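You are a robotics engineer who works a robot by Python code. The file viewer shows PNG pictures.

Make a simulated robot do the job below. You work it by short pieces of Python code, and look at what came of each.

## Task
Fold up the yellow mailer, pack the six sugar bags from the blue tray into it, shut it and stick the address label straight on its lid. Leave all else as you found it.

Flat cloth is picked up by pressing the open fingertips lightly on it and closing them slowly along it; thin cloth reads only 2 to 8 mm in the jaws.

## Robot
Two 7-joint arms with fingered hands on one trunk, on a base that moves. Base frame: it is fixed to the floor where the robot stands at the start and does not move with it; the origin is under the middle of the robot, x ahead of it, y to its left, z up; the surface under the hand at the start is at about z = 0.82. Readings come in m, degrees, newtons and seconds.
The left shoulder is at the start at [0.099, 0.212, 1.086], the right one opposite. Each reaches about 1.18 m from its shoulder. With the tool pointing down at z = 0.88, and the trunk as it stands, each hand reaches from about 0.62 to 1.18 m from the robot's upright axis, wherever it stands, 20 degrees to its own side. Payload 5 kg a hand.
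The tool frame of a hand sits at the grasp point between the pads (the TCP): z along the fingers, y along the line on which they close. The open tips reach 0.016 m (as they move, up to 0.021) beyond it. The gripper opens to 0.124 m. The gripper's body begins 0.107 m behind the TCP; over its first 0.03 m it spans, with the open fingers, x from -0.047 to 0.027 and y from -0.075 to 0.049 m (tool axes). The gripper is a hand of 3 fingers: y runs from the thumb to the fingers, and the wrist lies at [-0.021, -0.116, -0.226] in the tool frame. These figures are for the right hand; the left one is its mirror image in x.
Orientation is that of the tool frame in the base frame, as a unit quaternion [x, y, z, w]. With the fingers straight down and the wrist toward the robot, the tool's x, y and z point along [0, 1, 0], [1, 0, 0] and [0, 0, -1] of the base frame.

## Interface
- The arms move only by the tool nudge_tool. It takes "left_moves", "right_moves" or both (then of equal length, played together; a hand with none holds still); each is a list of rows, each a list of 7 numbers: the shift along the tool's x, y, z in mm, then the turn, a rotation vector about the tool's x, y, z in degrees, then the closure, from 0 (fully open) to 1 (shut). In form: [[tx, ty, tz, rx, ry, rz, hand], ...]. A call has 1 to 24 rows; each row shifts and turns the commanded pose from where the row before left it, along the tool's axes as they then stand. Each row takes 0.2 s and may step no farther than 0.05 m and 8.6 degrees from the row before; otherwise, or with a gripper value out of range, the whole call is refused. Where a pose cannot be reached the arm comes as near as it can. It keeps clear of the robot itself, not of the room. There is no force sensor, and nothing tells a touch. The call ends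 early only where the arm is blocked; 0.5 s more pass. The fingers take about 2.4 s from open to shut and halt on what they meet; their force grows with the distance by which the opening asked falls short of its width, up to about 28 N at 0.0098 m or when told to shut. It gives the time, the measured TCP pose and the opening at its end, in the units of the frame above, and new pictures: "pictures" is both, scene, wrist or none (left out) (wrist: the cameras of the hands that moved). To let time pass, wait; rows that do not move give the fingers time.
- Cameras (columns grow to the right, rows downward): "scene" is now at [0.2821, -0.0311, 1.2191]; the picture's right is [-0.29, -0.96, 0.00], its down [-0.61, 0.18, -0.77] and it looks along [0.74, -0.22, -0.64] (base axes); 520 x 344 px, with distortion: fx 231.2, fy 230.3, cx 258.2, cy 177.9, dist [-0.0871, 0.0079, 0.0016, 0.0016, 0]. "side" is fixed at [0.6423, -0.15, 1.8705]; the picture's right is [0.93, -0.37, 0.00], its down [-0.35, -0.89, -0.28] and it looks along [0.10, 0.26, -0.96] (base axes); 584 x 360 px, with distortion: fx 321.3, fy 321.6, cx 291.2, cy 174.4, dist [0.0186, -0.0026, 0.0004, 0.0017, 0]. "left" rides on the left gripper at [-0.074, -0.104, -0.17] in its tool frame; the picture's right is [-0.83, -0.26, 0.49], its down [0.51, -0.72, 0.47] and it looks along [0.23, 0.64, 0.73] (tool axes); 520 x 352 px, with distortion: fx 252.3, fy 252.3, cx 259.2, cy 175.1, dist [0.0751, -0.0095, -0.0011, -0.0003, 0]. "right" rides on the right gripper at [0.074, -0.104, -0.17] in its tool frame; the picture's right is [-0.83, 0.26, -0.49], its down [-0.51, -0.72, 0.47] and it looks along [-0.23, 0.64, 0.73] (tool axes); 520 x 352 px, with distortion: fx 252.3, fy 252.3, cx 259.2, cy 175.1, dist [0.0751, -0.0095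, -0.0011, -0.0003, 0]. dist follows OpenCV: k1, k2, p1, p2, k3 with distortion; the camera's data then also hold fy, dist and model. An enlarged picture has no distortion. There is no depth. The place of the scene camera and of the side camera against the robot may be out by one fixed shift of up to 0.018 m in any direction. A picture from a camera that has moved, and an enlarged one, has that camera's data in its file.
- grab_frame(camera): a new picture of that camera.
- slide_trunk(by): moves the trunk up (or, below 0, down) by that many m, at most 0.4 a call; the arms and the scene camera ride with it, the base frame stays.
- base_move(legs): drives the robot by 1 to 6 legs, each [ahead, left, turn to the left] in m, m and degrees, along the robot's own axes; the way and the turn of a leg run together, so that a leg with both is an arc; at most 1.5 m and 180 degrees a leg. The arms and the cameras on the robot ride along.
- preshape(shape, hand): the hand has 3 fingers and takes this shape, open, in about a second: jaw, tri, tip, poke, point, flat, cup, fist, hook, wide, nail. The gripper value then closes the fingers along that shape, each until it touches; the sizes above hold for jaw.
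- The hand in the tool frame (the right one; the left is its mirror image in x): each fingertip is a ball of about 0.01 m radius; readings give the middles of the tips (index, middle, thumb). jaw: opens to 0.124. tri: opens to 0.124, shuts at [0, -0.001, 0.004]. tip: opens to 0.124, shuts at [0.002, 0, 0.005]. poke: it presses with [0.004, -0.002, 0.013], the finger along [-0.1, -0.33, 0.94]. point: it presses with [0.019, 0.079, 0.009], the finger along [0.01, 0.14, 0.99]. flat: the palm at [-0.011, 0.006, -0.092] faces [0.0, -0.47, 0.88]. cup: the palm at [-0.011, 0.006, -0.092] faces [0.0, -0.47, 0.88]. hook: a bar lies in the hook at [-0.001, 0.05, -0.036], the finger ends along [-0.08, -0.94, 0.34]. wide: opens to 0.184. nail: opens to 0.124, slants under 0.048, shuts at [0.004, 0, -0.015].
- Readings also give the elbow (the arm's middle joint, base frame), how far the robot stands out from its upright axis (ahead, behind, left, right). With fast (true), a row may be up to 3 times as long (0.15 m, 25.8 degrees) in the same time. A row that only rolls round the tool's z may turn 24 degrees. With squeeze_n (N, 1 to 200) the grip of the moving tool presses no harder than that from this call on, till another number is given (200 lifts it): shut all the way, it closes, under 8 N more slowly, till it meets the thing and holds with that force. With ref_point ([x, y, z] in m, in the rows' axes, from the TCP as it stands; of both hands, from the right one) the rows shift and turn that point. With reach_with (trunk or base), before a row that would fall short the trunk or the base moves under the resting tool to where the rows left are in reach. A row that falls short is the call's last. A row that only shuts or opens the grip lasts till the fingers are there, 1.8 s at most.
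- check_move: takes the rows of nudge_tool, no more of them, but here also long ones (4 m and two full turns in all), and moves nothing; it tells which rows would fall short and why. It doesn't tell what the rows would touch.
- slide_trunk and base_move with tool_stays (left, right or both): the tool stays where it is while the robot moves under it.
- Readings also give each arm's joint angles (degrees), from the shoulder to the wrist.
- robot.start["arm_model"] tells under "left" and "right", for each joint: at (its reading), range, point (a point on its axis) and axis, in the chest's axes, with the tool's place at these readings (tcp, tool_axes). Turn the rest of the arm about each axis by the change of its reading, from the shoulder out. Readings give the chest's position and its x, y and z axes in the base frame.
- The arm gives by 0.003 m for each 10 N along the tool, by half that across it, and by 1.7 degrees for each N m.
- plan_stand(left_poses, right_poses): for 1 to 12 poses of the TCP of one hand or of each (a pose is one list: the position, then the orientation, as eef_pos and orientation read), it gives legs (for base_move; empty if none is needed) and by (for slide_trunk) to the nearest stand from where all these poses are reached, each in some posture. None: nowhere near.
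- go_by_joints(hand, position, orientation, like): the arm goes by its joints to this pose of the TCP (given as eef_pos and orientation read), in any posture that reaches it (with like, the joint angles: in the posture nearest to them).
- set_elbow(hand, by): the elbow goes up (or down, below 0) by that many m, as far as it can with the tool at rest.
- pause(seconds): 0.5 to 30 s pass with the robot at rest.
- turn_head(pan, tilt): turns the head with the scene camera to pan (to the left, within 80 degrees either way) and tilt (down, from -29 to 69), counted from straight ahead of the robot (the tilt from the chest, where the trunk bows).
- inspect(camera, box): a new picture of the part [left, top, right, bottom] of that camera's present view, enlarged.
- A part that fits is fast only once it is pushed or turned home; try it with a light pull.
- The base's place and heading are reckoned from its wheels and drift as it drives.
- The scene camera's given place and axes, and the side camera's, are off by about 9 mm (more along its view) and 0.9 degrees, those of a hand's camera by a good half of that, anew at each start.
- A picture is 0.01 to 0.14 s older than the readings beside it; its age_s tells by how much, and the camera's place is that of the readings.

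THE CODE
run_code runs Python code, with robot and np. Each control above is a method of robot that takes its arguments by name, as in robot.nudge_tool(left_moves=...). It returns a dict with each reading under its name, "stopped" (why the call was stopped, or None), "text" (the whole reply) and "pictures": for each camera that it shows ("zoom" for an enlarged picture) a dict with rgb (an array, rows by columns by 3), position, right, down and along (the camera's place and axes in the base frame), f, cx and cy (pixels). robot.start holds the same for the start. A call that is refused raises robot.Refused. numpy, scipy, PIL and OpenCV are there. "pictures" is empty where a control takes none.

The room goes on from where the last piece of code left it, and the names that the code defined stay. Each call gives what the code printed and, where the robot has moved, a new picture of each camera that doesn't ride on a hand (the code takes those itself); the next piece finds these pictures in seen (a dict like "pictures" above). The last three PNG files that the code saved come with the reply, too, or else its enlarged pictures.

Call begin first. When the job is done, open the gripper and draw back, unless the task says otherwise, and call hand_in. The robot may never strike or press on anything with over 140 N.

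Request:
begin()

```text
The code runs in /workdir/runs/start0.
clock: 0.0
left_eef_pos: [0.8166, 0.1384, 1.0593]
left_orientation: [0.708, 0.707, 0.0, 0.0]
left_width: 0.1238
left_shape: jaw
left_fingertips: [[-0.0085, 0.0701, 0.0038], [0.0165, 0.0708, 0.0042], [-0.0003, -0.0721, 0.0024]]
left_joint angles: [104.1, 23.7, -30.5, 102.0, 38.1, -115.2, 36.5]
left_elbow: [0.5244, 0.386, 0.9475]
right_eef_pos: [0.6064, -0.3909, 1.0187]
right_orientation: [0.707, 0.707, -0.001, 0.0]
right_width: 0.1235
right_shape: jaw
right_fingertips: [[0.0097, 0.0704, 0.0036], [-0.0159, 0.0724, 0.0057], [-0.0006, -0.0718, 0.0018]]
right_joint angles: [79.7, 75.4, -14.3, 128.3, -106.0, 93.1, -139.5]
right_elbow: [0.2129, -0.6742, 1.0163]
trunk travel left (down, up): [-0.275, 0.288]
robot x, y, heading: [0.0028, 0.001, 0.0]
stands out: [0.912, 0.297, 0.478, 0.764]
chest position: [0.0818, -0.0004, 1.0979]
chest axes: [[0.8074, 0.0, -0.59], [0.0, 1.0, 0.0], [0.59, 0.0, 0.8074]]
head pan, tilt: [-16.7, 39.8]
at 0 s; pictures: scene, side
```

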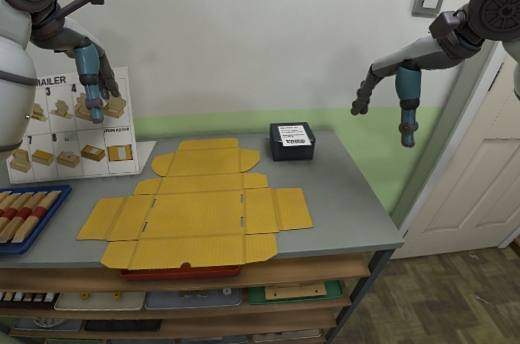

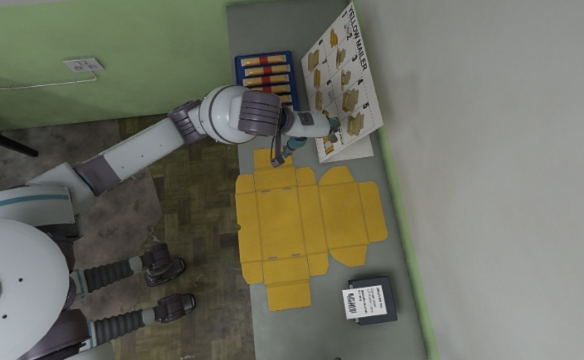

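```python
print(robot.start.keys())
print(robot.start['text'] if 'text' in robot.start else '')
print(robot.start['arm_model'])
from PIL import Image
r=robot.inspect(camera='side',box=[220,130,400,330])
print(r['text'])
Image.fromarray(r['pictures']['zoom']['rgb']).save('a.png')
r=robot.inspect(camera='scene',box=[0,60,160,190])
Image.fromarray(r['pictures']['zoom']['rgb']).save('b.png')
r=robot.inspect(camera='scene',box=[60,115,340,290])
Image.fromarray(r['pictures']['zoom']['rgb']).save('c.png')
print({k:(v if k!='rgb' else v.shape) for k,v in r['pictures']['zoom'].items()})
```

```text
dict_keys(['stopped', 'text', 'clock', 'left_eef_pos', 'left_orientation', 'left_width', 'left_shape', 'left_fingertips', 'left_joint angles', 'left_elbow', 'right_eef_pos', 'right_orientation', 'right_width', 'right_shape', 'right_fingertips', 'right_joint angles', 'right_elbow', 'trunk travel left (down, up)', 'robot x, y, heading', 'stands out', 'chest position', 'chest axes', 'head pan, tilt', 'pictures', 'arm_model'])
clock: 0.0
left_eef_pos: [0.8166, 0.1384, 1.0593]
left_orientation: [0.708, 0.707, 0.0, 0.0]
left_width: 0.1238
left_shape: jaw
left_fingertips: [[-0.0085, 0.0701, 0.0038], [0.0165, 0.0708, 0.0042], [-0.0003, -0.0721, 0.0024]]
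left_joint angles: [104.1, 23.7, -30.5, 102.0, 38.1, -115.2, 36.5]
left_elbow: [0.5244, 0.386, 0.9475]
right_eef_pos: [0.6064, -0.3909, 1.0187]
right_orientation: [0.707, 0.707, -0.001, 0.0]
right_width: 0.1235
right_shape: jaw
right_fingertips: [[0.0097, 0.0704, 0.0036], [-0.0159, 0.0724, 0.0057], [-0.0006, -0.0718, 0.0018]]
right_joint angles: [79.7, 75.4, -14.3, 128.3, -106.0, 93.1, -139.5]
right_elbow: [0.2129, -0.6742, 1.0163]
trunk travel left (down, up): [-0.275, 0.288]
robot x, y, heading: [0.0028, 0.001, 0.0]
stands out: [0.912, 0.297, 0.478, 0.764]
chest position: [0.0818, -0.0004, 1.0979]
chest axes: [[0.8074, 0.0, -0.59], [0.0, 1.0, 0.0], [0.59, 0.0, 0.8074]]
head pan, tilt: [-16.7, 39.8]
{'left': {'at': [104.14, 23.67, -30.55, 101.95, 38.06, -115.17, 36.52], 'range': [[-66.0, 170.0], [-23.0, 147.0], [-147.0, 147.0], [2.0, 144.0], [-164.0, 164.0], [-115.0, 115.0], [-172.0, 172.0]], 'point': [[0.02, 0.1279, 0.0], [0.02, 0.2117, 0.0], [0.1475, 0.2693, 0.0321], [0.4444, 0.3871, 0.1388], [0.4478, 0.3216, 0.269], [0.3889, 0.1599, 0.5151], [0.4415, 0.1599, 0.4992]], 'axis': [[0.0, -1.0, 0.0], [-0.2443, 0.0, 0.9697], [-0.8881, -0.4015, -0.2237], [0.4594, -0.7888, -0.4084], [0.1962, 0.5385, -0.8194], [-0.1724, -0.8037, -0.5695], [-0.9571, -0.0001, 0.2898]], 'slides': [False, False, False, False, False, False, False], 'tcp': [0.6154, 0.1385, 0.4013], 'tool_axes': [[-0.0001, 1.0, -0.0002], [0.8074, 0.0002, 0.59], [0.59, -0.0001, -0.8074]]}, 'right': {'at': [79.7, 75.45, -14.29, 128.27, -105.98, 93.14, -139.54], 'range': [[-66.0, 170.0], [-23.0, 147.0], [-147.0, 147.0], [2.0, 144.0], [-164.0, 164.0], [-115.0, 115.0], [-172.0, 172.0]], 'point': [[0.02, -0.128, 0.0], [0.02, -0.2117, 0.0], [0.0555, -0.3507, -0.0065], [0.1529, -0.6726, 0.0112], [0.1927, -0.6069, 0.1352], [0.2429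, -0.4122, 0.3583], [0.2956, -0.4123, 0.3423]], 'axis': [[0.0, -1.0, 0.0], [-0.1787, 0.0, -0.9839], [0.2473, -0.9679, -0.0449], [-0.8787, -0.2435, 0.4105], [0.1674, 0.6481, 0.7429], [-0.1877, 0.7607, -0.6214], [0.9572, -0.0001, -0.2893]], 'slides': [False, False, False, False, False, False, False], 'tcp': [0.4695, -0.3909, 0.2446], 'tool_axes': [[0.0, 1.0, -0.0002], [0.8071, 0.0001, 0.5904], [0.5904, -0.0002, -0.8071]]}}
1.81 times; it has an f, cx and cy of its own
{'position': array([ 0.2821, -0.0311,  1.2191]), 'right': array([-0.2866, -0.958 ,  0.    ]), 'down': array([-0.6137,  0.1836, -0.7679]), 'along': array([ 0.7356, -0.2201, -0.6406]), 'f': 396.4, 'cx': 375.7, 'cy': 126.4, 'age_s': 0.039, 'rgb': (347, 520, 3)}
at 0 s; pictures: a.png, b.png, c.png
```

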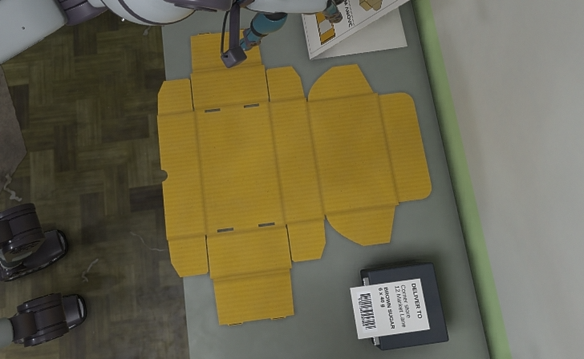

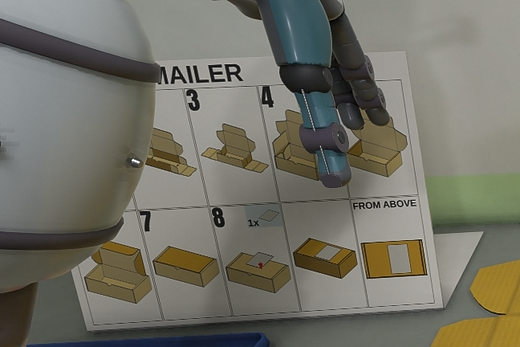

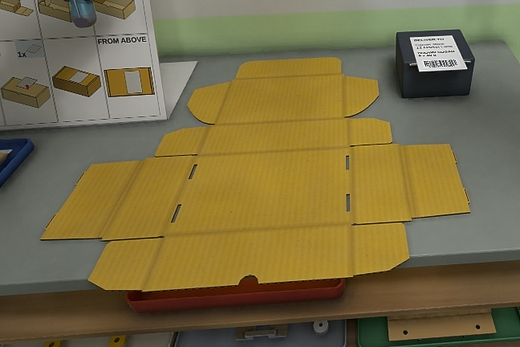

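```python
import numpy as np, cv2, time
from PIL import Image
from scipy.spatial.transform import Rotation as Rot
np.set_printoptions(precision=4,suppress=True,linewidth=160)
S={'r':robot.start}
def upd(r):
    if 'left_eef_pos' in r: S['r']=r
    if r.get('stopped'): print('STOPPED:',r['stopped'])
    return r
def pose(h):
    r=S['r']; return np.array(r[h+'_eef_pos'],float), Rot.from_quat(r[h+'_orientation'])
def save(p,name,scale=1):
    im=Image.fromarray(p['rgb'])
    if scale!=1: im=im.resize((int(im.width*scale),int(im.height*scale)),Image.LANCZOS)
    im.save(name)
def grab(c): 
    r=robot.grab_frame(camera=c); return r['pictures'][c]
def zoom(c,box):
    r=robot.inspect(camera=c,box=[int(b) for b in box]); return r['pictures']['zoom']
for c in ['left','right']:
    p=grab(c); save(p,c+'.png',1.5); print({k:v for k,v in p.items() if k!='rgb'})
p=grab('side'); print({k:v for k,v in p.items() if k!='rgb'})
print([m for m in dir(robot) if not m.startswith('_')])
```

```text
{'position': array([0.7132, 0.0648, 1.2292]), 'right': array([-0.262 , -0.8302, -0.4921]), 'down': array([-0.7207,  0.5074, -0.4724]), 'along': array([ 0.6419,  0.2309, -0.7312]), 'f': 252.3, 'cx': 259.2, 'cy': 175.1, 'fy': 252.3, 'dist': array([ 0.0751, -0.0095, -0.0011, -0.0003,  0.    ]), 'model': 'radial', 'age_s': 0.04}
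{'position': array([ 0.5018, -0.3164,  1.1883]), 'right': array([ 0.2619, -0.8304,  0.4917]), 'down': array([-0.7209, -0.507 , -0.4724]), 'along': array([ 0.6417, -0.2308, -0.7315]), 'f': 252.3, 'cx': 259.2, 'cy': 175.1, 'fy': 252.3, 'dist': array([ 0.0751, -0.0095, -0.0011, -0.0003,  0.    ]), 'model': 'radial', 'age_s': 0.03}
{'position': array([ 0.6423, -0.15  ,  1.8705]), 'right': array([ 0.9302, -0.3672,  0.    ]), 'down': array([-0.3525, -0.8931, -0.2793]), 'along': array([ 0.1026,  0.2598, -0.9602]), 'f': 321.3, 'cx': 291.2, 'cy': 174.4, 'fy': 321.6, 'dist': array([ 0.0186, -0.0026,  0.0004,  0.0017,  0.    ]), 'model': 'radial', 'age_s': 0.047}
['Refused', 'start']
at 0 s; pictures: left.png, right.png
```

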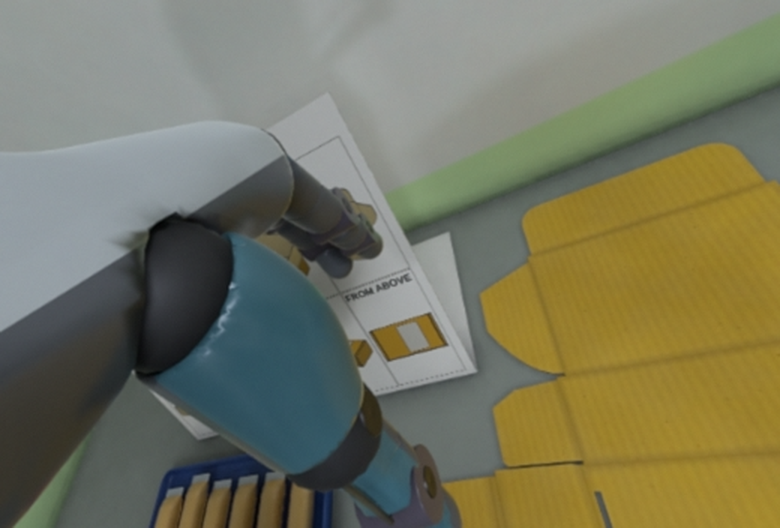

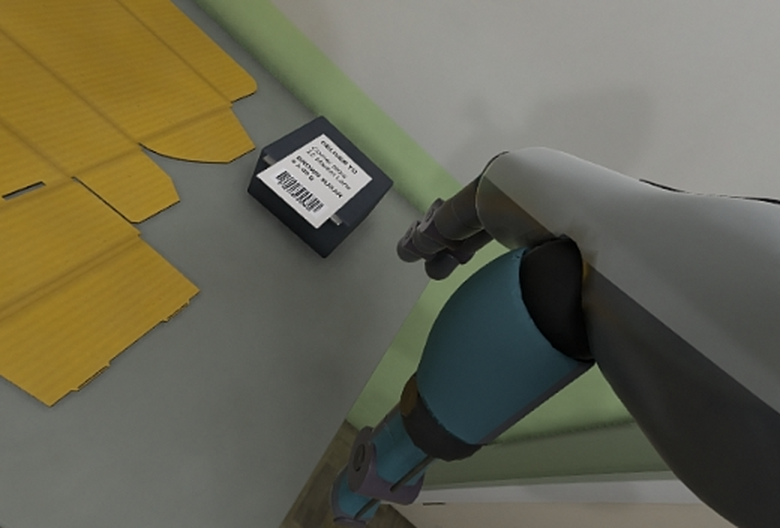

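```python
CMD={h:pose(h) for h in ['left','right']}
GR={'left':0.0,'right':0.0}
def sync(h=None):
    for k in ([h] if h else ['left','right']): CMD[k]=pose(k)
def interp(p0,R0,p1,R1,n):
    rv=(R0.inv()*R1).as_rotvec()
    return [(p0+(p1-p0)*(i+1)/n, R0*Rot.from_rotvec(rv*(i+1)/n)) for i in range(n)]
def nsteps(p0,R0,p1,R1,step,ang):
    return max(1,int(np.ceil(np.linalg.norm(p1-p0)/step-1e-9)),int(np.ceil(np.degrees((R0.inv()*R1).magnitude())/ang-1e-9)))
def torows(p0,R0,wps):
    rows=[]
    for (p,R,g) in wps:
        d=R0.inv().apply(p-p0)*1000; rv=np.degrees((R0.inv()*R).as_rotvec())
        rows.append([float(x) for x in d]+[float(x) for x in rv]+[float(g)])
        p0,R0=p,R
    return rows
def play(L=None,Rr=None,**kw):
    # L,Rr lists of (p,R,g), equal length
    n=len(L) if L else len(Rr)
    r=None
    for i in range(0,n,24):
        a={}
        if L: a['left_moves']=torows(*CMD['left'],L[i:i+24])
        if Rr: a['right_moves']=torows(*CMD['right'],Rr[i:i+24])
        r=upd(robot.nudge_tool(**a,**kw))
        for h,W in (('left',L),('right',Rr)):
            if W:
                w=W[i:i+24][-1]; CMD[h]=(np.array(w[0]),w[1]); GR[h]=w[2]
        if r.get('stopped'):
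            print(r['text'][:600])
            for h,W in (('left',L),('right',Rr)):
                if W: sync(h)
            return r
    return r
def path(h,targets,step=0.04,ang=8):
    p0,R0=CMD[h]; g0=GR[h]; out=[]
    for t in targets:
        p1=np.array(t[0],float) if t[0] is not None else p0
        R1=t[1] if len(t)>1 and t[1] is not None else R0
        g1=t[2] if len(t)>2 and t[2] is not None else g0
        n=nsteps(p0,R0,p1,R1,step,ang)
        for i,(p,R) in enumerate(interp(p0,R0,p1,R1,n)): out.append((p,R,g0+(g1-g0)*(i+1)/n))
        p0,R0,g0=p1,R1,g1
    return out
def rep(h):
    p,R=pose(h); pc,Rc=CMD[h]
    print(h,'pos',p,'err mm',np.round((p-pc)*1000,1),'ang err',np.round(np.degrees((R*Rc.inv()).as_rotvec()),1),'w',S['r'][h+'_width'],'q',S['r'][h+'_joint angles'],'t',S['r']['clock'])
def mv(h,p=None,R=None,g=None,step=0.04,ang=8,quiet=False,**kw):
    W=path(h,[(p,R,g)],step,ang)
    r=play(L=W,**kw) if h=='left' else play(Rr=W,**kw)
    if not quiet: rep(h)
    return r
def mvs(h,targets,step=0.04,ang=8,quiet=False,**kw):
    W=path(h,targets,step,ang)
    r=play(L=W,**kw) if h=='left' else play(Rr=W,**kw)
    if not quiet: rep(h)
    return r
RD=Rot.from_matrix(np.array([[0,1,0],[1,0,0],[0,0,-1]]).T)
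def chk(h,targets):
    W=[];p0,R0=CMD[h]
    for t in targets:
        W.append((np.array(t[0],float),t[1],0))
    r=robot.check_move(**{h+'_moves':torows(p0,R0,W)})
    return r['text']
print(chk('left',[([0.65,0.40,1.15],RD)]))
print(chk('left',[([0.62,0.45,1.10],RD)]))
```

```text
every row is in reach
left fingertips at the last pose, as now bent (base frame): [[0.72, 0.391, 1.146], [0.72, 0.416, 1.145], [0.577, 0.4, 1.148]]
every row is in reach
left fingertips at the last pose, as now bent (base frame): [[0.69, 0.441, 1.096], [0.69, 0.466, 1.095], [0.547, 0.45, 1.098]]
at 0 s; pictures: scene, side
```

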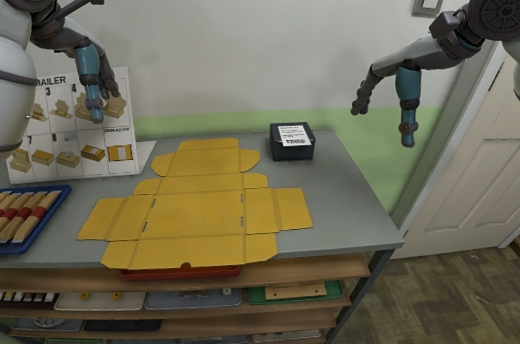

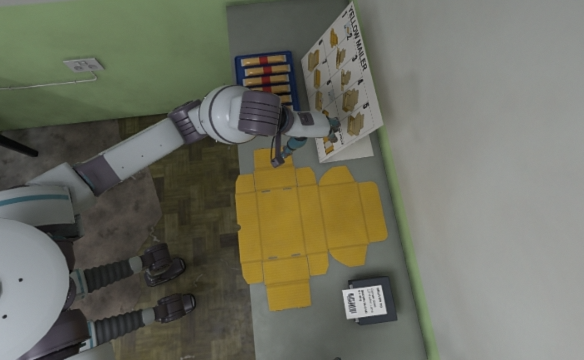

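```python
def ray(p,uv):
    uv=np.array(uv,float).reshape(-1,2)
    fy=p.get('fy',p['f'])
    K=np.array([[p['f'],0,p['cx']],[0,fy,p['cy']],[0,0,1]])
    d=np.array(p['dist'],float) if 'dist' in p else np.zeros(5)
    n=cv2.undistortPoints(uv.reshape(-1,1,2),K,d).reshape(-1,2)
    return n[:,:1]*np.array(p['right'])+n[:,1:]*np.array(p['down'])+np.array(p['along'])
def bp(p,uv,z=0.82):
    v=ray(p,uv); o=np.array(p['position']); t=(z-o[2])/v[:,2]
    out=o+v*t[:,None]
    return out[0] if len(out)==1 else out
def proj(p,X):
    X=np.array(X,float).reshape(-1,3)-np.array(p['position'])
    c=np.stack([X@np.array(p['right']),X@np.array(p['down']),X@np.array(p['along'])],1)
    fy=p.get('fy',p['f'])
    K=np.array([[p['f'],0,p['cx']],[0,fy,p['cy']],[0,0,1]])
    d=np.array(p['dist'],float) if 'dist' in p else np.zeros(5)
    uv,_=cv2.projectPoints(c,np.zeros(3),np.zeros(3),K,d)
    return uv.reshape(-1,2)
def tri(obs):
    A=np.zeros((3,3));b=np.zeros(3)
    for p,uv in obs:
        v=ray(p,uv)[0]; v/=np.linalg.norm(v); M=np.eye(3)-np.outer(v,v); A+=M; b+=M@np.array(p['position'])
    X=np.linalg.solve(A,b)
    return X,[float(np.linalg.norm(proj(p,X)[0]-np.array(uv))) for p,uv in obs]
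ps=grab('side')
print(bp(ps,[(226,6),(254,358),(350,0),(430,358),(236,60),(292,52),(349,2),(383,127),(319,162)]))
print(bp(ps,[(0,131),(200,100)],0))
```

```text
[[ 0.7687  0.8815  0.82  ]
 [ 0.4498 -0.342   0.82  ]
 [ 1.241   0.7256  0.82  ]
 [ 0.9246 -0.527   0.82  ]
 [ 0.7253  0.6308  0.82  ]
 [ 0.9357  0.5857  0.82  ]
 [ 1.2333  0.7181  0.82  ]
 [ 1.1215  0.1775  0.82  ]
 [ 0.8599  0.1404  0.82  ]]
[[-0.7479  1.2876  0.    ]
 [ 0.4756  1.0412  0.    ]]
at 0 s; pictures: none, as the robot has not moved
```

```python
mv('left',[0.62,0.40,1.15],RD)
r=upd(robot.turn_head(pan=15,tilt=25))
p=r['pictures']['scene']; save(p,'a.png',2)
```

```text
left pos [0.6199 0.3996 1.148 ] err mm [-0.1 -0.4 -2. ] ang err [ 0.   0.  -0.1] w 0.1236 q [118.4, 73.0, -39.7, 117.5, 82.4, -101.3, 38.2] t 3.0
at 4 s; pictures: scene, side, a.png
```

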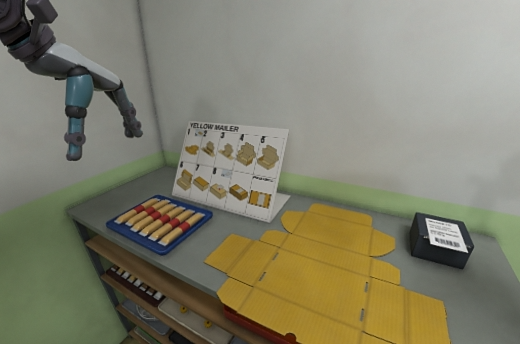

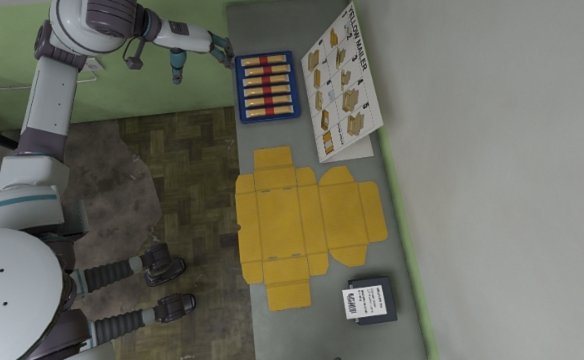

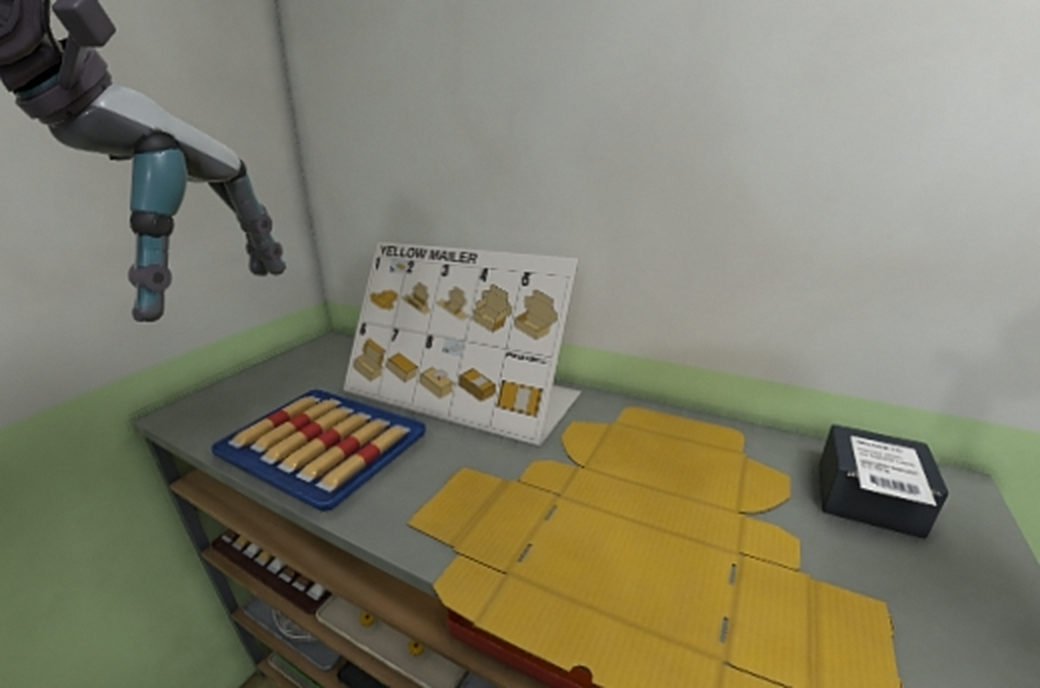

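```python
save(zoom('scene',[175,118,245,168]),'a.png',2)
save(zoom('scene',[220,122,295,175]),'b.png',2)
save(zoom('scene',[170,158,285,222]),'c.png',2)
```

```text
at 4 s; pictures: a.png, b.png, c.png
```

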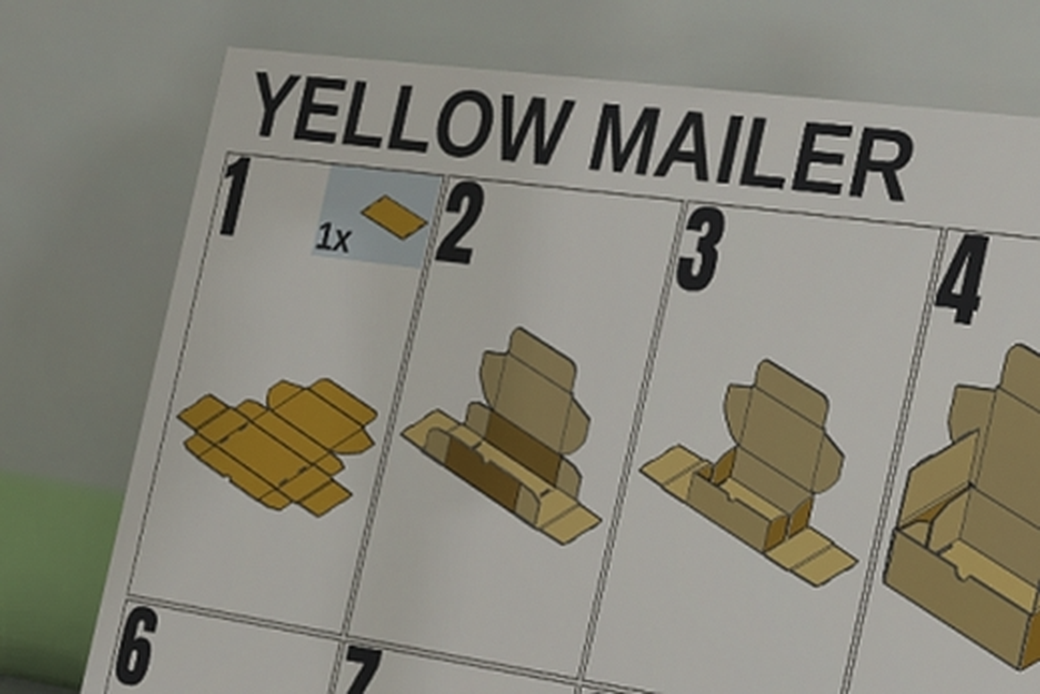

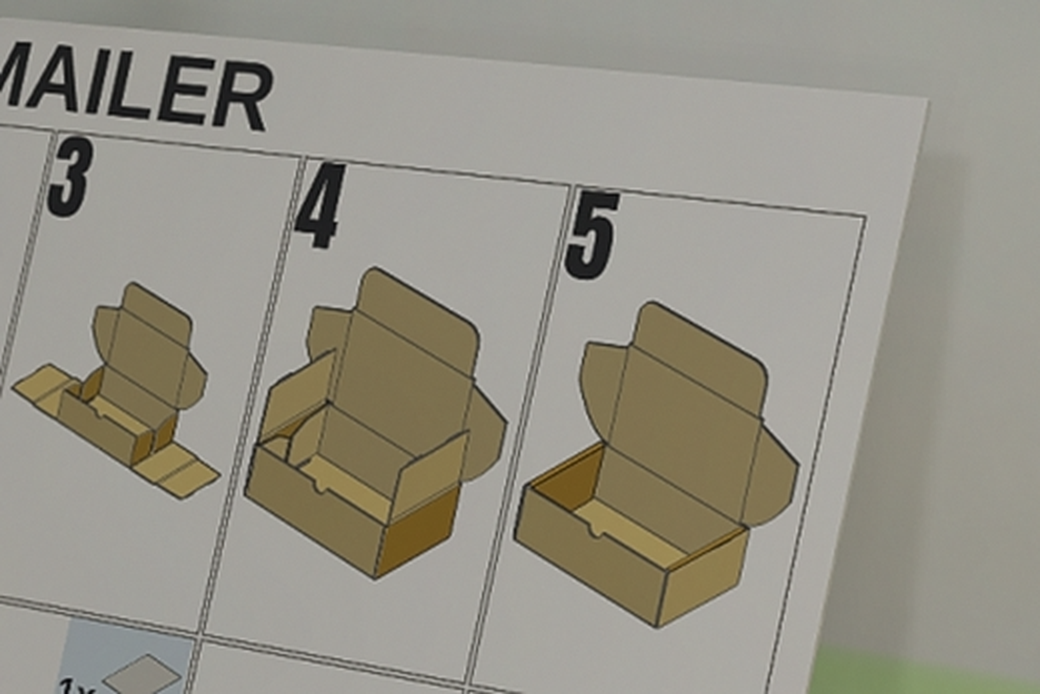

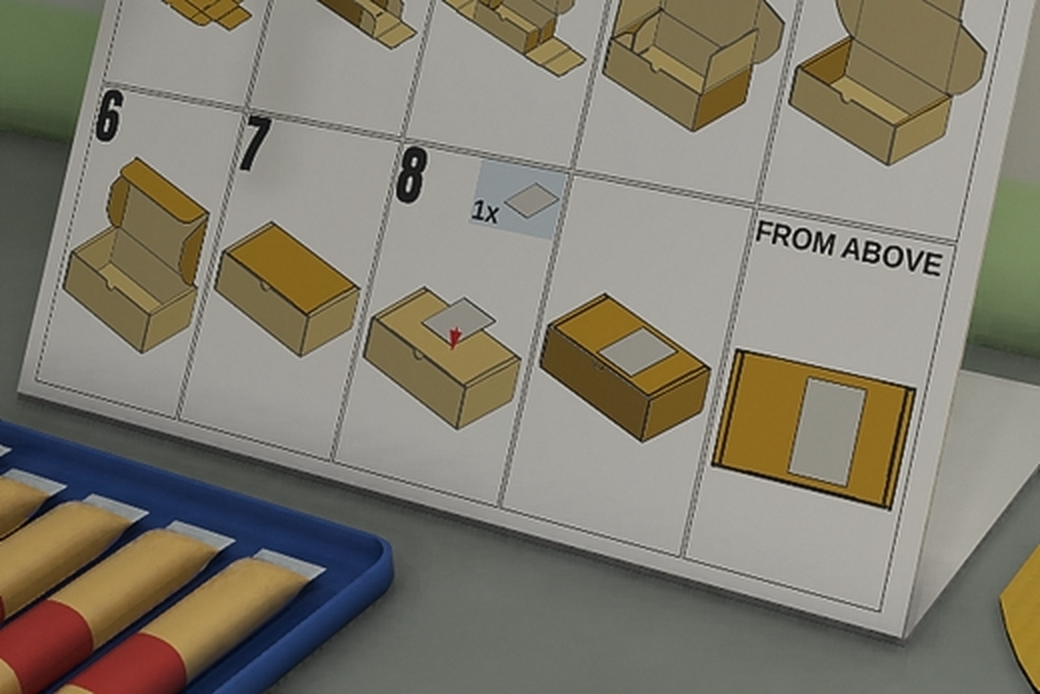

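```python
r=upd(robot.turn_head(pan=-8,tilt=45))
pA=zoom('side',[225,140,395,230]); save(pA,'a.png',2)
pB=zoom('side',[225,225,405,330]); save(pB,'b.png',2)
print({k:v for k,v in pA.items() if k!='rgb'})
pS=zoom('scene',[110,95,400,280]); save(pS,'c.png',2)
```

```text
{'position': array([ 0.6423, -0.15  ,  1.8705]), 'right': array([ 0.9302, -0.3672,  0.    ]), 'down': array([-0.3525, -0.8931, -0.2793]), 'along': array([ 0.1026,  0.2598, -0.9602]), 'f': 1105.8, 'cx': 227.8, 'cy': 143.1, 'age_s': 0.054}
at 6 s; pictures: scene, side, a.png, b.png, c.png
```

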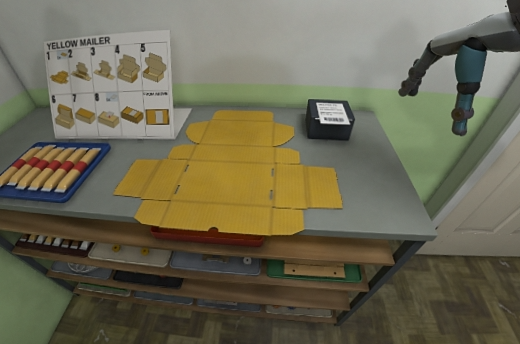

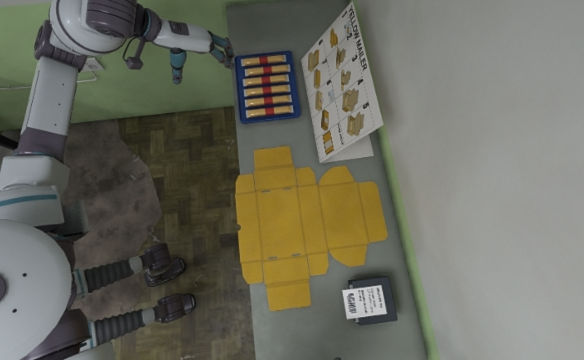

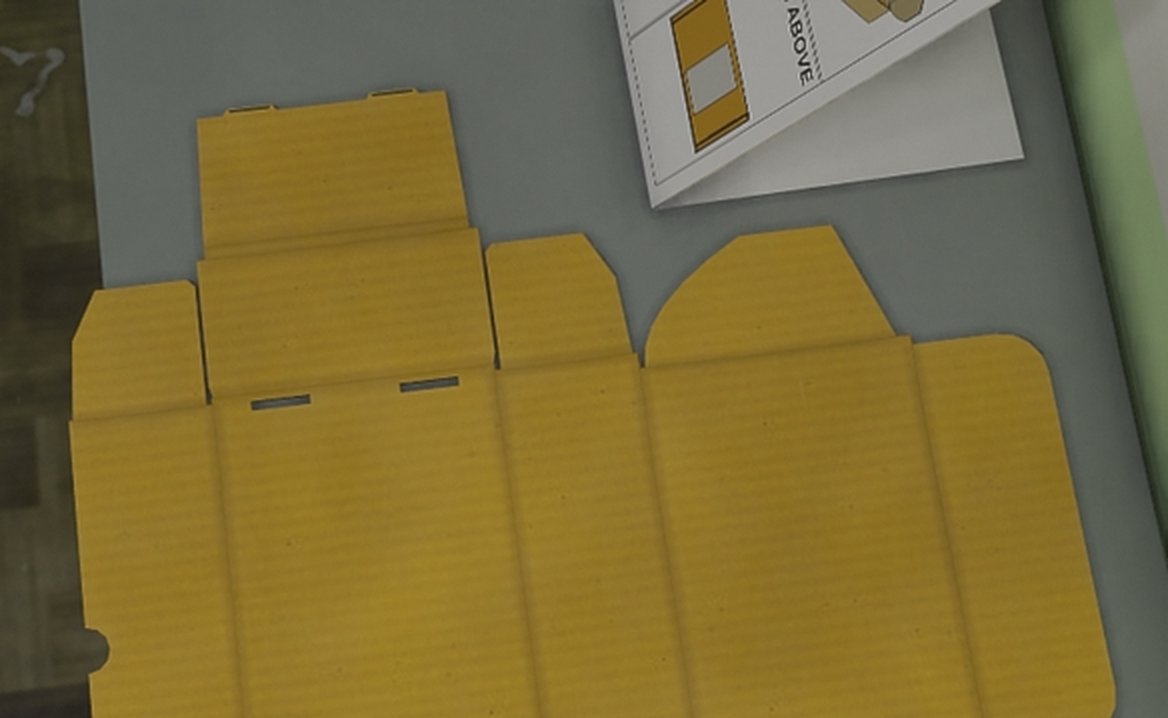

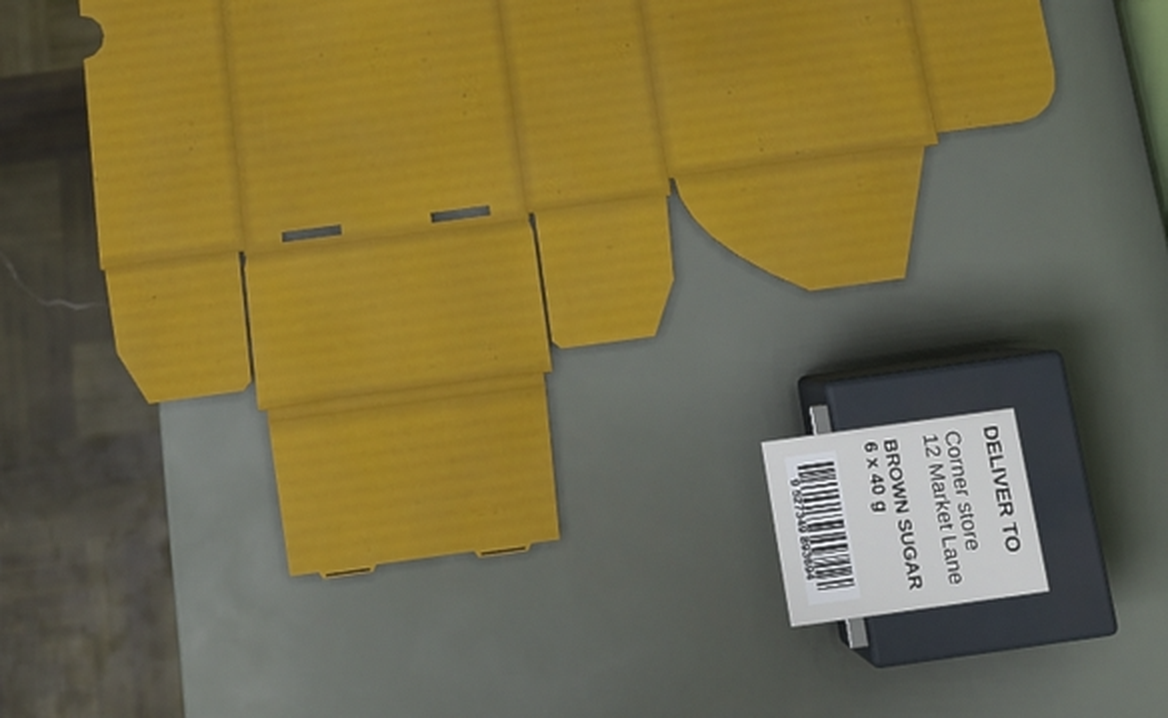

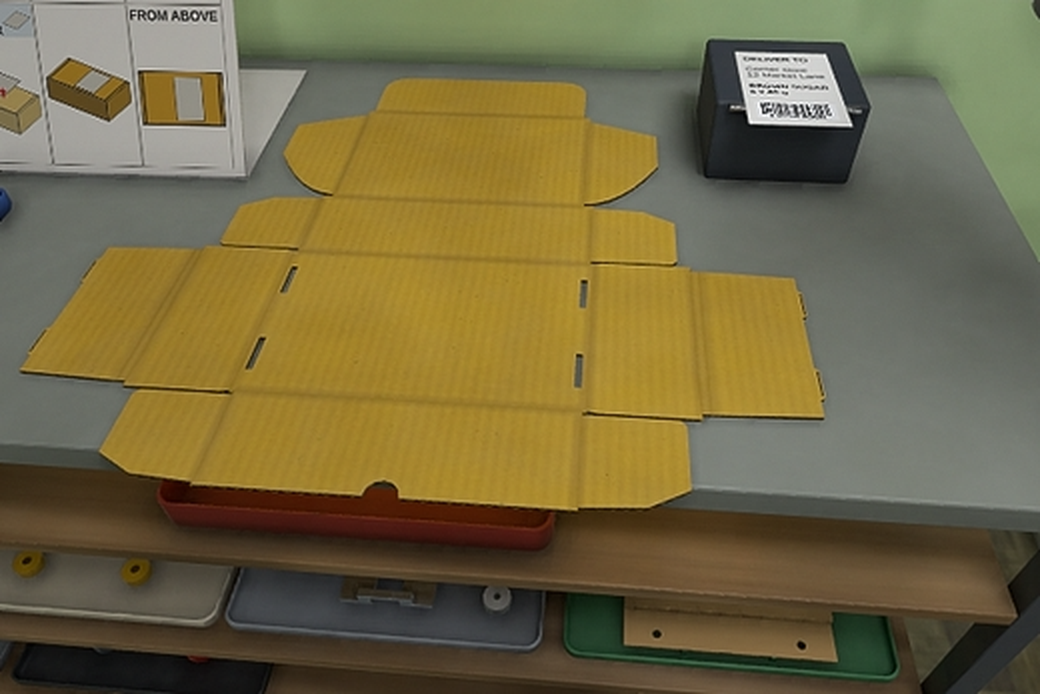

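```python
def h2(l): return [(a/2,b/2) for a,b in l]
ptsA=dict(baseFL=(211,403),baseBL=(497,369),frontL=(70,421),backtopL=(640,357),lidL_far=(912,340),sideL_f=(199,262),sideL_b=(478,229),inL_f=(197,119),inL_b=(445,91),earFL=(193,281),earFL2=(95,290),earBL=(489,245),earBL2=(583,234),dustL1=(740,237),dustL2=(832,226),tuckL=(1049,365),slotL1a=(252,405),slotL1b=(310,399),slotL2a=(400,387),slotL2b=(458,381),tabL1a=(226,110),tabL1b=(275,105),board=(653,208),boardb=(1023,158),tableedge1=(80,0),tableedge2=(103,287),notch=(109,650),wall1=(1042,0),wall2=(1168,545))
ptsB=dict(baseFR=(243,255),baseBR=(532,215),frontR=(101,269),backtopR=(671,190),lidR_far=(937,144),sideR_f=(259,409),sideR_b=(551,372),inR_f=(290,575),inR_b=(559,540),earFR=(249,388),earFR2=(149,403),earBR=(556,348),earBR2=(656,336),dustR1=(810,290),dustR2=(905,278),tuckR=(1055,85),slotR1a=(283,237),slotR1b=(341,230),slotR2a=(431,217),slotR2b=(489,211),tableedge3=(160,405),tableedge4=(185,716))
W={}
for k,v in ptsA.items(): W[k]=bp(pA,h2([v]),0.822)
for k,v in ptsB.items(): W[k]=bp(pB,h2([v]),0.822)
C=np.mean([W[k] for k in ['baseFL','baseBL','baseFR','baseBR']],0)
u=(W['baseFL']+W['baseBL']-W['baseFR']-W['baseBR']); u/=np.linalg.norm(u)
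th=np.arctan2(u[1],u[0])-np.pi/2
print(C,np.degrees(th))
Rb=Rot.from_euler('z',th)
for k,v in W.items(): print(k,np.round(Rb.inv().apply(v-C)*1000,1)[:2])
ptsS=dict(baseFL=(231,392),baseBL=(297,250),baseFR=(585,413),baseBR=(590,264),inL_f=(21,371),inR_f=(823,419),inR_b=(795,279),lidR_far=(586,120),frontR=(577,510))
for k,v in ptsS.items(): 
    X=bp(pS,h2([v]),0.822); print('scene',k,np.round(Rb.inv().apply(X-C)*1000,1)[:2])
    pp=pA if k in ptsA else pB; vv=ptsA.get(k,ptsB.get(k))
    print('   tri',tri([(pS,h2([v])[0]),(pp,h2([vv])[0])]))
```

```text
[ 0.662  -0.0046  0.822 ] -14.279669079110857
baseFL [-70.1 113.2]
baseBL [ 70.1 112.5]
frontL [-138.8  112.9]
backtopL [140.3 109.7]
lidL_far [273.9 101.3]
sideL_f [-69.1 185.3]
sideL_b [ 70.2 184.8]
inL_f [-63.  260.5]
inL_b [ 63.1 259.7]
earFL [-73.  175.9]
earFL2 [-121.4  177.4]
earBL [ 74.5 175.9]
earBL2 [121.6 175.6]
dustL1 [198.8 164.2]
dustL2 [245.1 164.1]
tuckL [338.   80.4]
slotL1a [-50.4 109.7]
slotL1b [-22.1 109.1]
slotL2a [ 22.  109.5]
slotL2b [ 50.4 108.9]
tabL1a [-48.  263.5]
tabL1b [-23.2 263.1]
board [158.2 184.7]
boardb [346.5 187.3]
tableedge1 [-116.5  332.9]
tableedge2 [-117.4  178.4]
notch [-129.2    0.4]
wall1 [373.1 270.5]
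wall2 [376.6 -13.8]
baseFR [ -70.7 -113.3]
baseBR [  70.7 -112.4]
frontR [-139.5 -111.1]
backtopR [ 139.7 -109.2]
lidR_far [ 272.8 -104. ]
sideR_f [ -70.4 -184.5]
sideR_b [  69.6 -185.5]
inR_f [ -63.6 -259.1]
inR_b [  62.6 -259.9]
earFR [ -74.1 -174.5]
earFR2 [-121.9 -175.3]
earBR [  73.5 -175. ]
earBR2 [ 121.8 -175.6]
dustR1 [ 198.8 -164.1]
dustR2 [ 245.3 -164.4]
tuckR [336.3 -83.2]
slotR1a [ -50.6 -107.4]
slotR1b [ -22.3 -107.7]
slotR2a [  21.8 -107.1]
slotR2b [  50.2 -107.9]
tableedge3 [-116.8 -176.8]
tableedge4 [-117.7 -312.5]
scene baseFL [-76.6 121.4]
   tri (array([0.6212, 0.1285, 0.8174]), [4.031662400952987, 4.957687213682211])
scene baseBL [ 61.2 124.4]
   tri (array([0.7581, 0.0955, 0.8159]), [4.652652029446641, 6.97779504878089])
scene baseFR [ -68.4 -101.4]
   tri (array([ 0.5673, -0.0913,  0.8241]), [4.916216475894342, 6.443459188124105])
scene baseBR [ 69.8 -96. ]
   tri (array([ 0.705 , -0.1231,  0.8207]), [5.522834579305139, 8.668959546469043])
scene inL_f [-74.8 262.8]
   tri (array([0.6642, 0.2715, 0.8117]), [3.527060753945634, 3.918299331353864])
scene inR_f [ -56.9 -246.2]
   tri (array([ 0.5405, -0.2336,  0.8258]), [6.3157287249066405, 8.36379994666881])
scene inR_b [  69.9 -244.6]
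   tri (array([ 0.6623, -0.2641,  0.826 ]), [6.0575229092448275, 9.562941089518946])
scene lidR_far [268.3 -80.2]
   tri (array([ 0.9045, -0.1612,  0.8184]), [6.441084114760811, 12.455163371614312])
scene frontR [-136.2 -101.4]
   tri (array([ 0.5013, -0.0735,  0.8258]), [4.507575058397408, 5.335567435402527])
at 6 s; pictures: none, as the robot has not moved
```

```python
Rz=lambda d: Rot.from_euler('z',d,degrees=True)
Rx=lambda d: Rot.from_euler('x',d,degrees=True)
Ry=lambda d: Rot.from_euler('y',d,degrees=True)
print(chk('right',[([0.62,-0.2,1.0],Rz(60)*RD)]))
print(chk('right',[([0.62,-0.1,1.0],Rz(75)*RD)]))
print(S['r']['text'])
```

```text
right hand would fall short: row 1 (row 1: joint 7 at its end (1 is at the shoulder); short by 0.036 m and 13.0 degrees; another posture of the arm reaches the last pose; with reach_with the robot looks for a place from which the rows are in reach)
right fingertips at the last pose, as now bent (base frame): [[0.648, -0.134, 0.996], [0.67, -0.146, 0.995], [0.584, -0.262, 0.998]]
right hand would fall short: row 1 (row 1: joint 7 at its end (1 is at the shoulder); short by 0.084 m and 22.0 degrees; another posture of the arm reaches the last pose; with reach_with the robot looks for a place from which the rows are in reach)
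right fingertips at the last pose, as now bent (base frame): [[0.629, -0.029, 0.996], [0.654, -0.035, 0.995], [0.601, -0.17, 0.998]]
clock: 5.6
left_eef_pos: [0.6197, 0.3997, 1.1481]
left_orientation: [0.708, 0.707, 0.0, 0.0]
left_width: 0.1236
left_shape: jaw
left_fingertips: [[-0.0085, 0.0701, 0.0038], [0.0165, 0.0716, 0.0047], [-0.0003, -0.0721, 0.0024]]
left_joint angles: [118.4, 73.0, -39.7, 117.5, 82.4, -101.3, 38.2]
left_elbow: [0.263, 0.6606, 1.0937]
right_eef_pos: [0.6064, -0.3909, 1.0188]
right_orientation: [0.707, 0.707, -0.001, 0.0]
right_width: 0.1235
right_shape: jaw
right_fingertips: [[0.0097, 0.0704, 0.0036], [-0.0159, 0.0724, 0.0057], [-0.0006, -0.0718, 0.0018]]
right_joint angles: [80.0, 75.3, -14.2, 128.2, -105.9, 93.4, -139.6]
right_elbow: [0.2116, -0.6718, 1.0154]
trunk travel left (down, up): [-0.275, 0.288]
robot x, y, heading: [0.0028, 0.001, 0.0]
stands out: [0.715, 0.297, 0.753, 0.764]
chest position: [0.0831, -0.0001, 1.0969]
chest axes: [[0.8066, 0.0, -0.5911], [0.0, 1.0, 0.0], [0.5911, 0.0, 0.8066]]
head pan, tilt: [-7.9, 45.1]
at 6 s; pictures: scene, side
```

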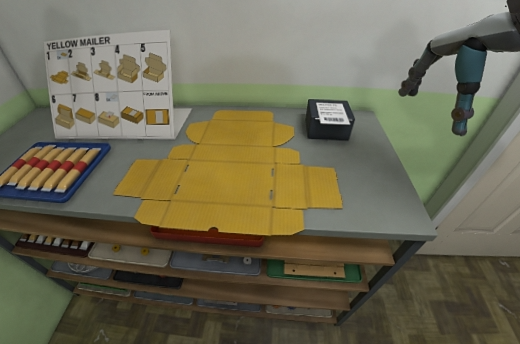

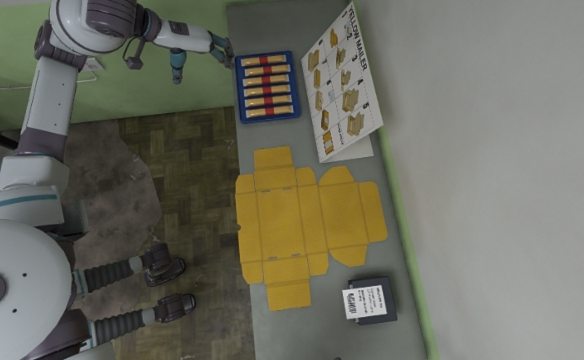

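```python
AM=robot.start['arm_model']
def chest(r=None):
    r=r or S['r']
    return np.array(r['chest position'],float), np.array(r['chest axes'],float).T
def rodr(a,t):
    K=np.array([[0,-a[2],a[1]],[a[2],0,-a[0]],[-a[1],a[0],0]])
    return np.eye(3)+np.sin(t)*K+(1-np.cos(t))*K@K
MD={h:dict(at=np.array(AM[h]['at']),rng=np.array(AM[h]['range']),pt=np.array(AM[h]['point']),ax=np.array(AM[h]['axis'])/np.linalg.norm(AM[h]['axis'],axis=1)[:,None],tcp=np.array(AM[h]['tcp']),T=np.array(AM[h]['tool_axes']).T) for h in AM}
def fk(h,q,ch=None,full=False):
    m=MD[h]; cp,cR=ch or chest()
    R=cR.copy(); t=cp.copy(); P=[];A=[]
    for i in range(7):
        a=m['ax'][i]; p=m['pt'][i]
        P.append(R@p+t); A.append(R@a)
        Ri=rodr(a,np.radians(q[i]-m['at'][i]))
        t=R@(p-Ri@p)+t; R=R@Ri
    pos=R@m['tcp']+t; Rt=R@m['T']
    return (pos,Rt,np.array(P),np.array(A)) if full else (pos,Rt)
def ik(h,p,R,q0,ch=None,it=80,center=0.02):
    m=MD[h]; q=np.array(q0,float); Rm=R.as_matrix(); lo,hi=m['rng'].T; mid=(lo+hi)/2; half=(hi-lo)/2
    for k in range(it):
        pos,Rt,P,A=fk(h,q,ch,True)
        e=np.r_[p-pos,0.3*Rot.from_matrix(Rm@Rt.T).as_rotvec()]
        J=np.vstack([np.cross(A,pos-P).T,0.3*A.T])
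        Ji=J.T@np.linalg.inv(J@J.T+1e-4*np.eye(6))
        s=(q-mid)/half
        z=-(s**5)*center*10
        dq=Ji@e+(np.eye(7)-Ji@J)@z*(k<it-8)
        n=np.abs(dq).max()
        if n>0.25: dq*=0.25/n
        q=np.clip(q+np.degrees(dq),lo,hi)
    pos,Rt=fk(h,q,ch)
    err=np.linalg.norm(p-pos)+0.3*Rot.from_matrix(Rm@Rt.T).magnitude()
    return q,err,float(np.min(np.minimum(q-lo,hi-q)))
for h in ['left','right']:
    pos,Rt,P,A=fk(h,S['r'][h+'_joint angles'],None,True); print(pos,S['r'][h+'_eef_pos'],P[3],P[5],P[6]); print(Rt)
    print(Rt.T@(P[6]-pos),Rt.T@A[6],Rt.T@(P[5]-pos))
```

```text
[0.6192 0.4    1.149 ] [0.6197, 0.3997, 1.1481] [0.2632 0.6624 1.0904] [0.5033 0.4216 1.3744] [0.5365 0.4215 1.3306]
[[ 0.0016  1.      0.001 ]
 [ 1.     -0.0016 -0.    ]
 [-0.      0.001  -1.    ]]
[ 0.0214 -0.0826 -0.1816] [-0.0001 -0.6018 -0.7987] [ 0.0214 -0.1157 -0.2255]
[ 0.6064 -0.391   1.0192] [0.6064, -0.3909, 1.0188] [ 0.2142 -0.6724  1.0153] [ 0.4904 -0.4125  1.2446] [ 0.5235 -0.4125  1.2006]
[[-0.0004  1.      0.0012]
 [ 1.      0.0003  0.0004]
 [ 0.0004  0.0012 -1.    ]]
[-0.0214 -0.0827 -0.1815] [-0.      0.6018  0.7987] [-0.0213 -0.1158 -0.2255]
at 6 s; pictures: none, as the robot has not moved
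```

```python
r=upd(robot.turn_head(pan=80,tilt=50)); save(r['pictures']['scene'],'a.png',1.5)
r=upd(robot.turn_head(pan=-80,tilt=50)); save(r['pictures']['scene'],'b.png',1.5)
r=upd(robot.turn_head(pan=0,tilt=45))
```

```text
at 12 s; pictures: scene, side, a.png, b.png
```

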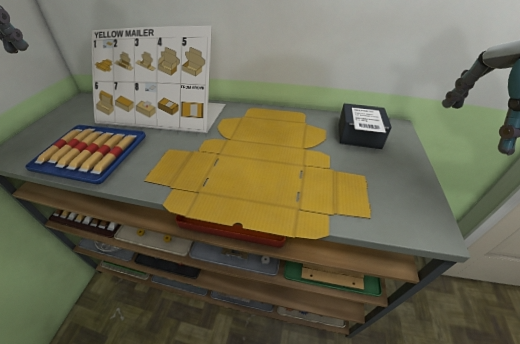

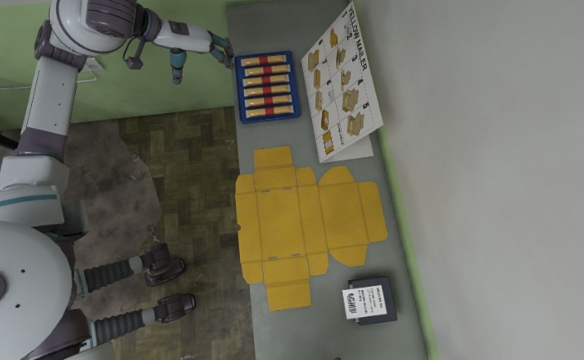

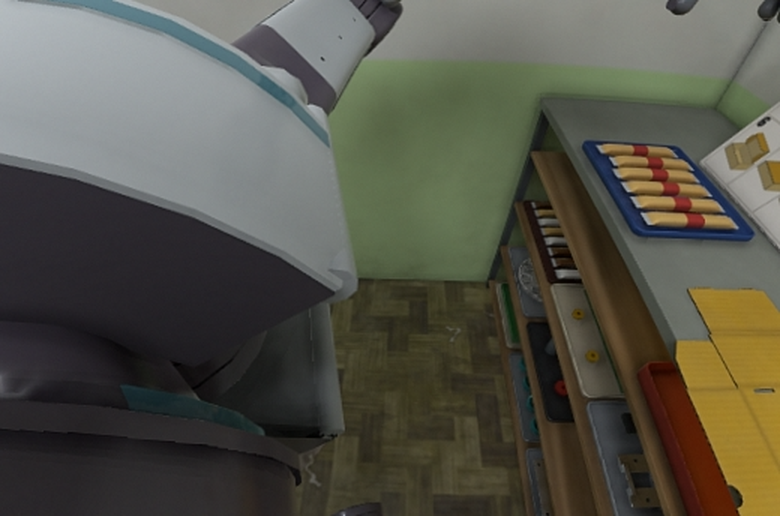

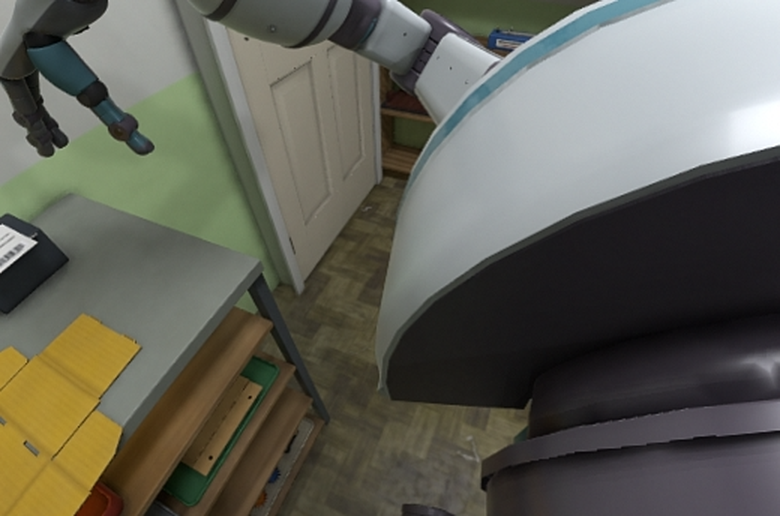

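```python
CH=[chest()]
for by in [0.1,0.1,0.08]:
    r=upd(robot.slide_trunk(by=by)); CH.append(chest()); print(r['chest position'],r['chest axes'][0],r['left_eef_pos'],r['right_eef_pos'],r['trunk travel left (down, up)'],r['stands out'])
sync()
```

```text
[0.0654, -0.0001, 1.1925] [0.8558, 0.0, -0.5174] [0.6178, 0.4003, 1.2492] [0.6067, -0.3898, 1.1173] [-0.375, 0.188] [0.714, 0.278, 0.729, 0.761]
[0.0424, -0.0004, 1.2923] [0.9204, 0.0, -0.3909] [0.6194, 0.4001, 1.3486] [0.6074, -0.3914, 1.2151] [-0.475, 0.088] [0.714, 0.26, 0.713, 0.758]
[-0.0052, 0.0001, 1.3719] [0.9867, -0.0001, -0.1626] [0.6216, 0.3988, 1.4274] [0.6085, -0.391, 1.296] [-0.555, 0.008] [0.717, 0.26, 0.693, 0.746]
at 18 s; pictures: scene, side
```

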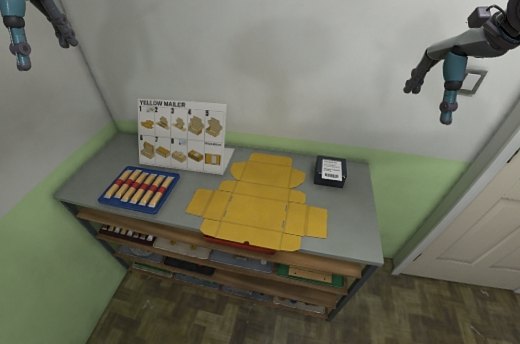

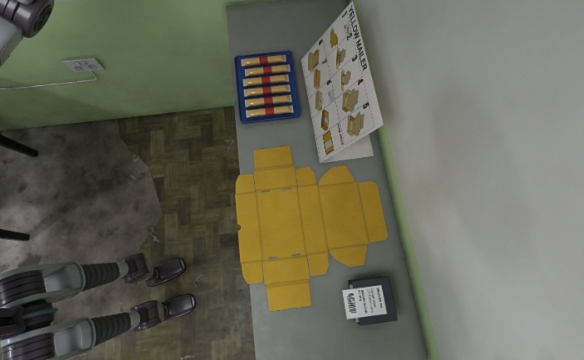

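```python
def ikbest(h,p,R,ch,seeds):
    best=None
    for s in seeds:
        q,e,m=ik(h,p,R,s,ch,it=50)
        if e<0.002 and (best is None or m>best[2]): best=(q,e,m)
    return best
seedsR=[[60,40,0,110,-100,70,-100],[60,30,-20,100,-60,60,-60],[80,75,-14,128,-106,93,-139],[50,30,0,100,0,40,0]]
t0=time.time()
for ci,ch in enumerate(CH):
  for D in [0.65,0.75,0.85]:
    out=[]
    for pitch in [0,-30,-60]:
        row=[]
        for yaw in [-30,0,30,60,90,120]:
            R=Rz(yaw)*Ry(pitch)*RD
            b=ikbest('right',np.array([D,-0.1,0.87]),R,ch,seedsR[:2])
            row.append('%3d'%b[2] if b else '  -')
        out.append(' '.join(row))
    print(ci,D,' | '.join(out))
print(time.time()-t0)
```

```text
0 0.65  15  12  15   -  23  32 |   6   -   4  10  33  34 |   -   2   6  20  39  28
0 0.75  21  26  29   -  33  28 |  11   -  15  20  50  26 |   -  14  18  34  55  18
0 0.85  27  41  20   -  35  23 |  18   0  20  36  48  14 |   2  27  32  50  45   -
1 0.65  18  15  18   -  29  35 |   9   -   4   -  39  34 |   0  12  15  29  49   -
1 0.75  26  30  31   -  38  31 |  15   -   8   -  57  26 |   -  19  27  43  49   -
1 0.85  33  35  21   -  37  25 |  14   -  13   -  48  10 |   0  18  41  60  38   -
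2 0.65  25  16  25   -   -  37 |   7   -   0   -   -  33 |  23  12  28   -   -   -
2 0.75  29  22  32   -   -  33 |  12   -   4   -   -  23 |  22  12  40   -   -   -
2 0.85  32  29  21   -   -  26 |  10   -   9   -   -   - |  20  12  52   -   -   -
3 0.65  21  12  25   -   -   - |   7   -   0   -   -   - |  22   -   0   -   -   -
3 0.75  25  19  31   -   -   - |   8   -   4   -   -   - |  20   -   1   -   -   -
3 0.85  30  29  13   -   -   - |   8   -  10   -   -   - |  17   -   2   -   -   -
21.500863790512085
at 18 s; pictures: none, as the robot has not moved
```

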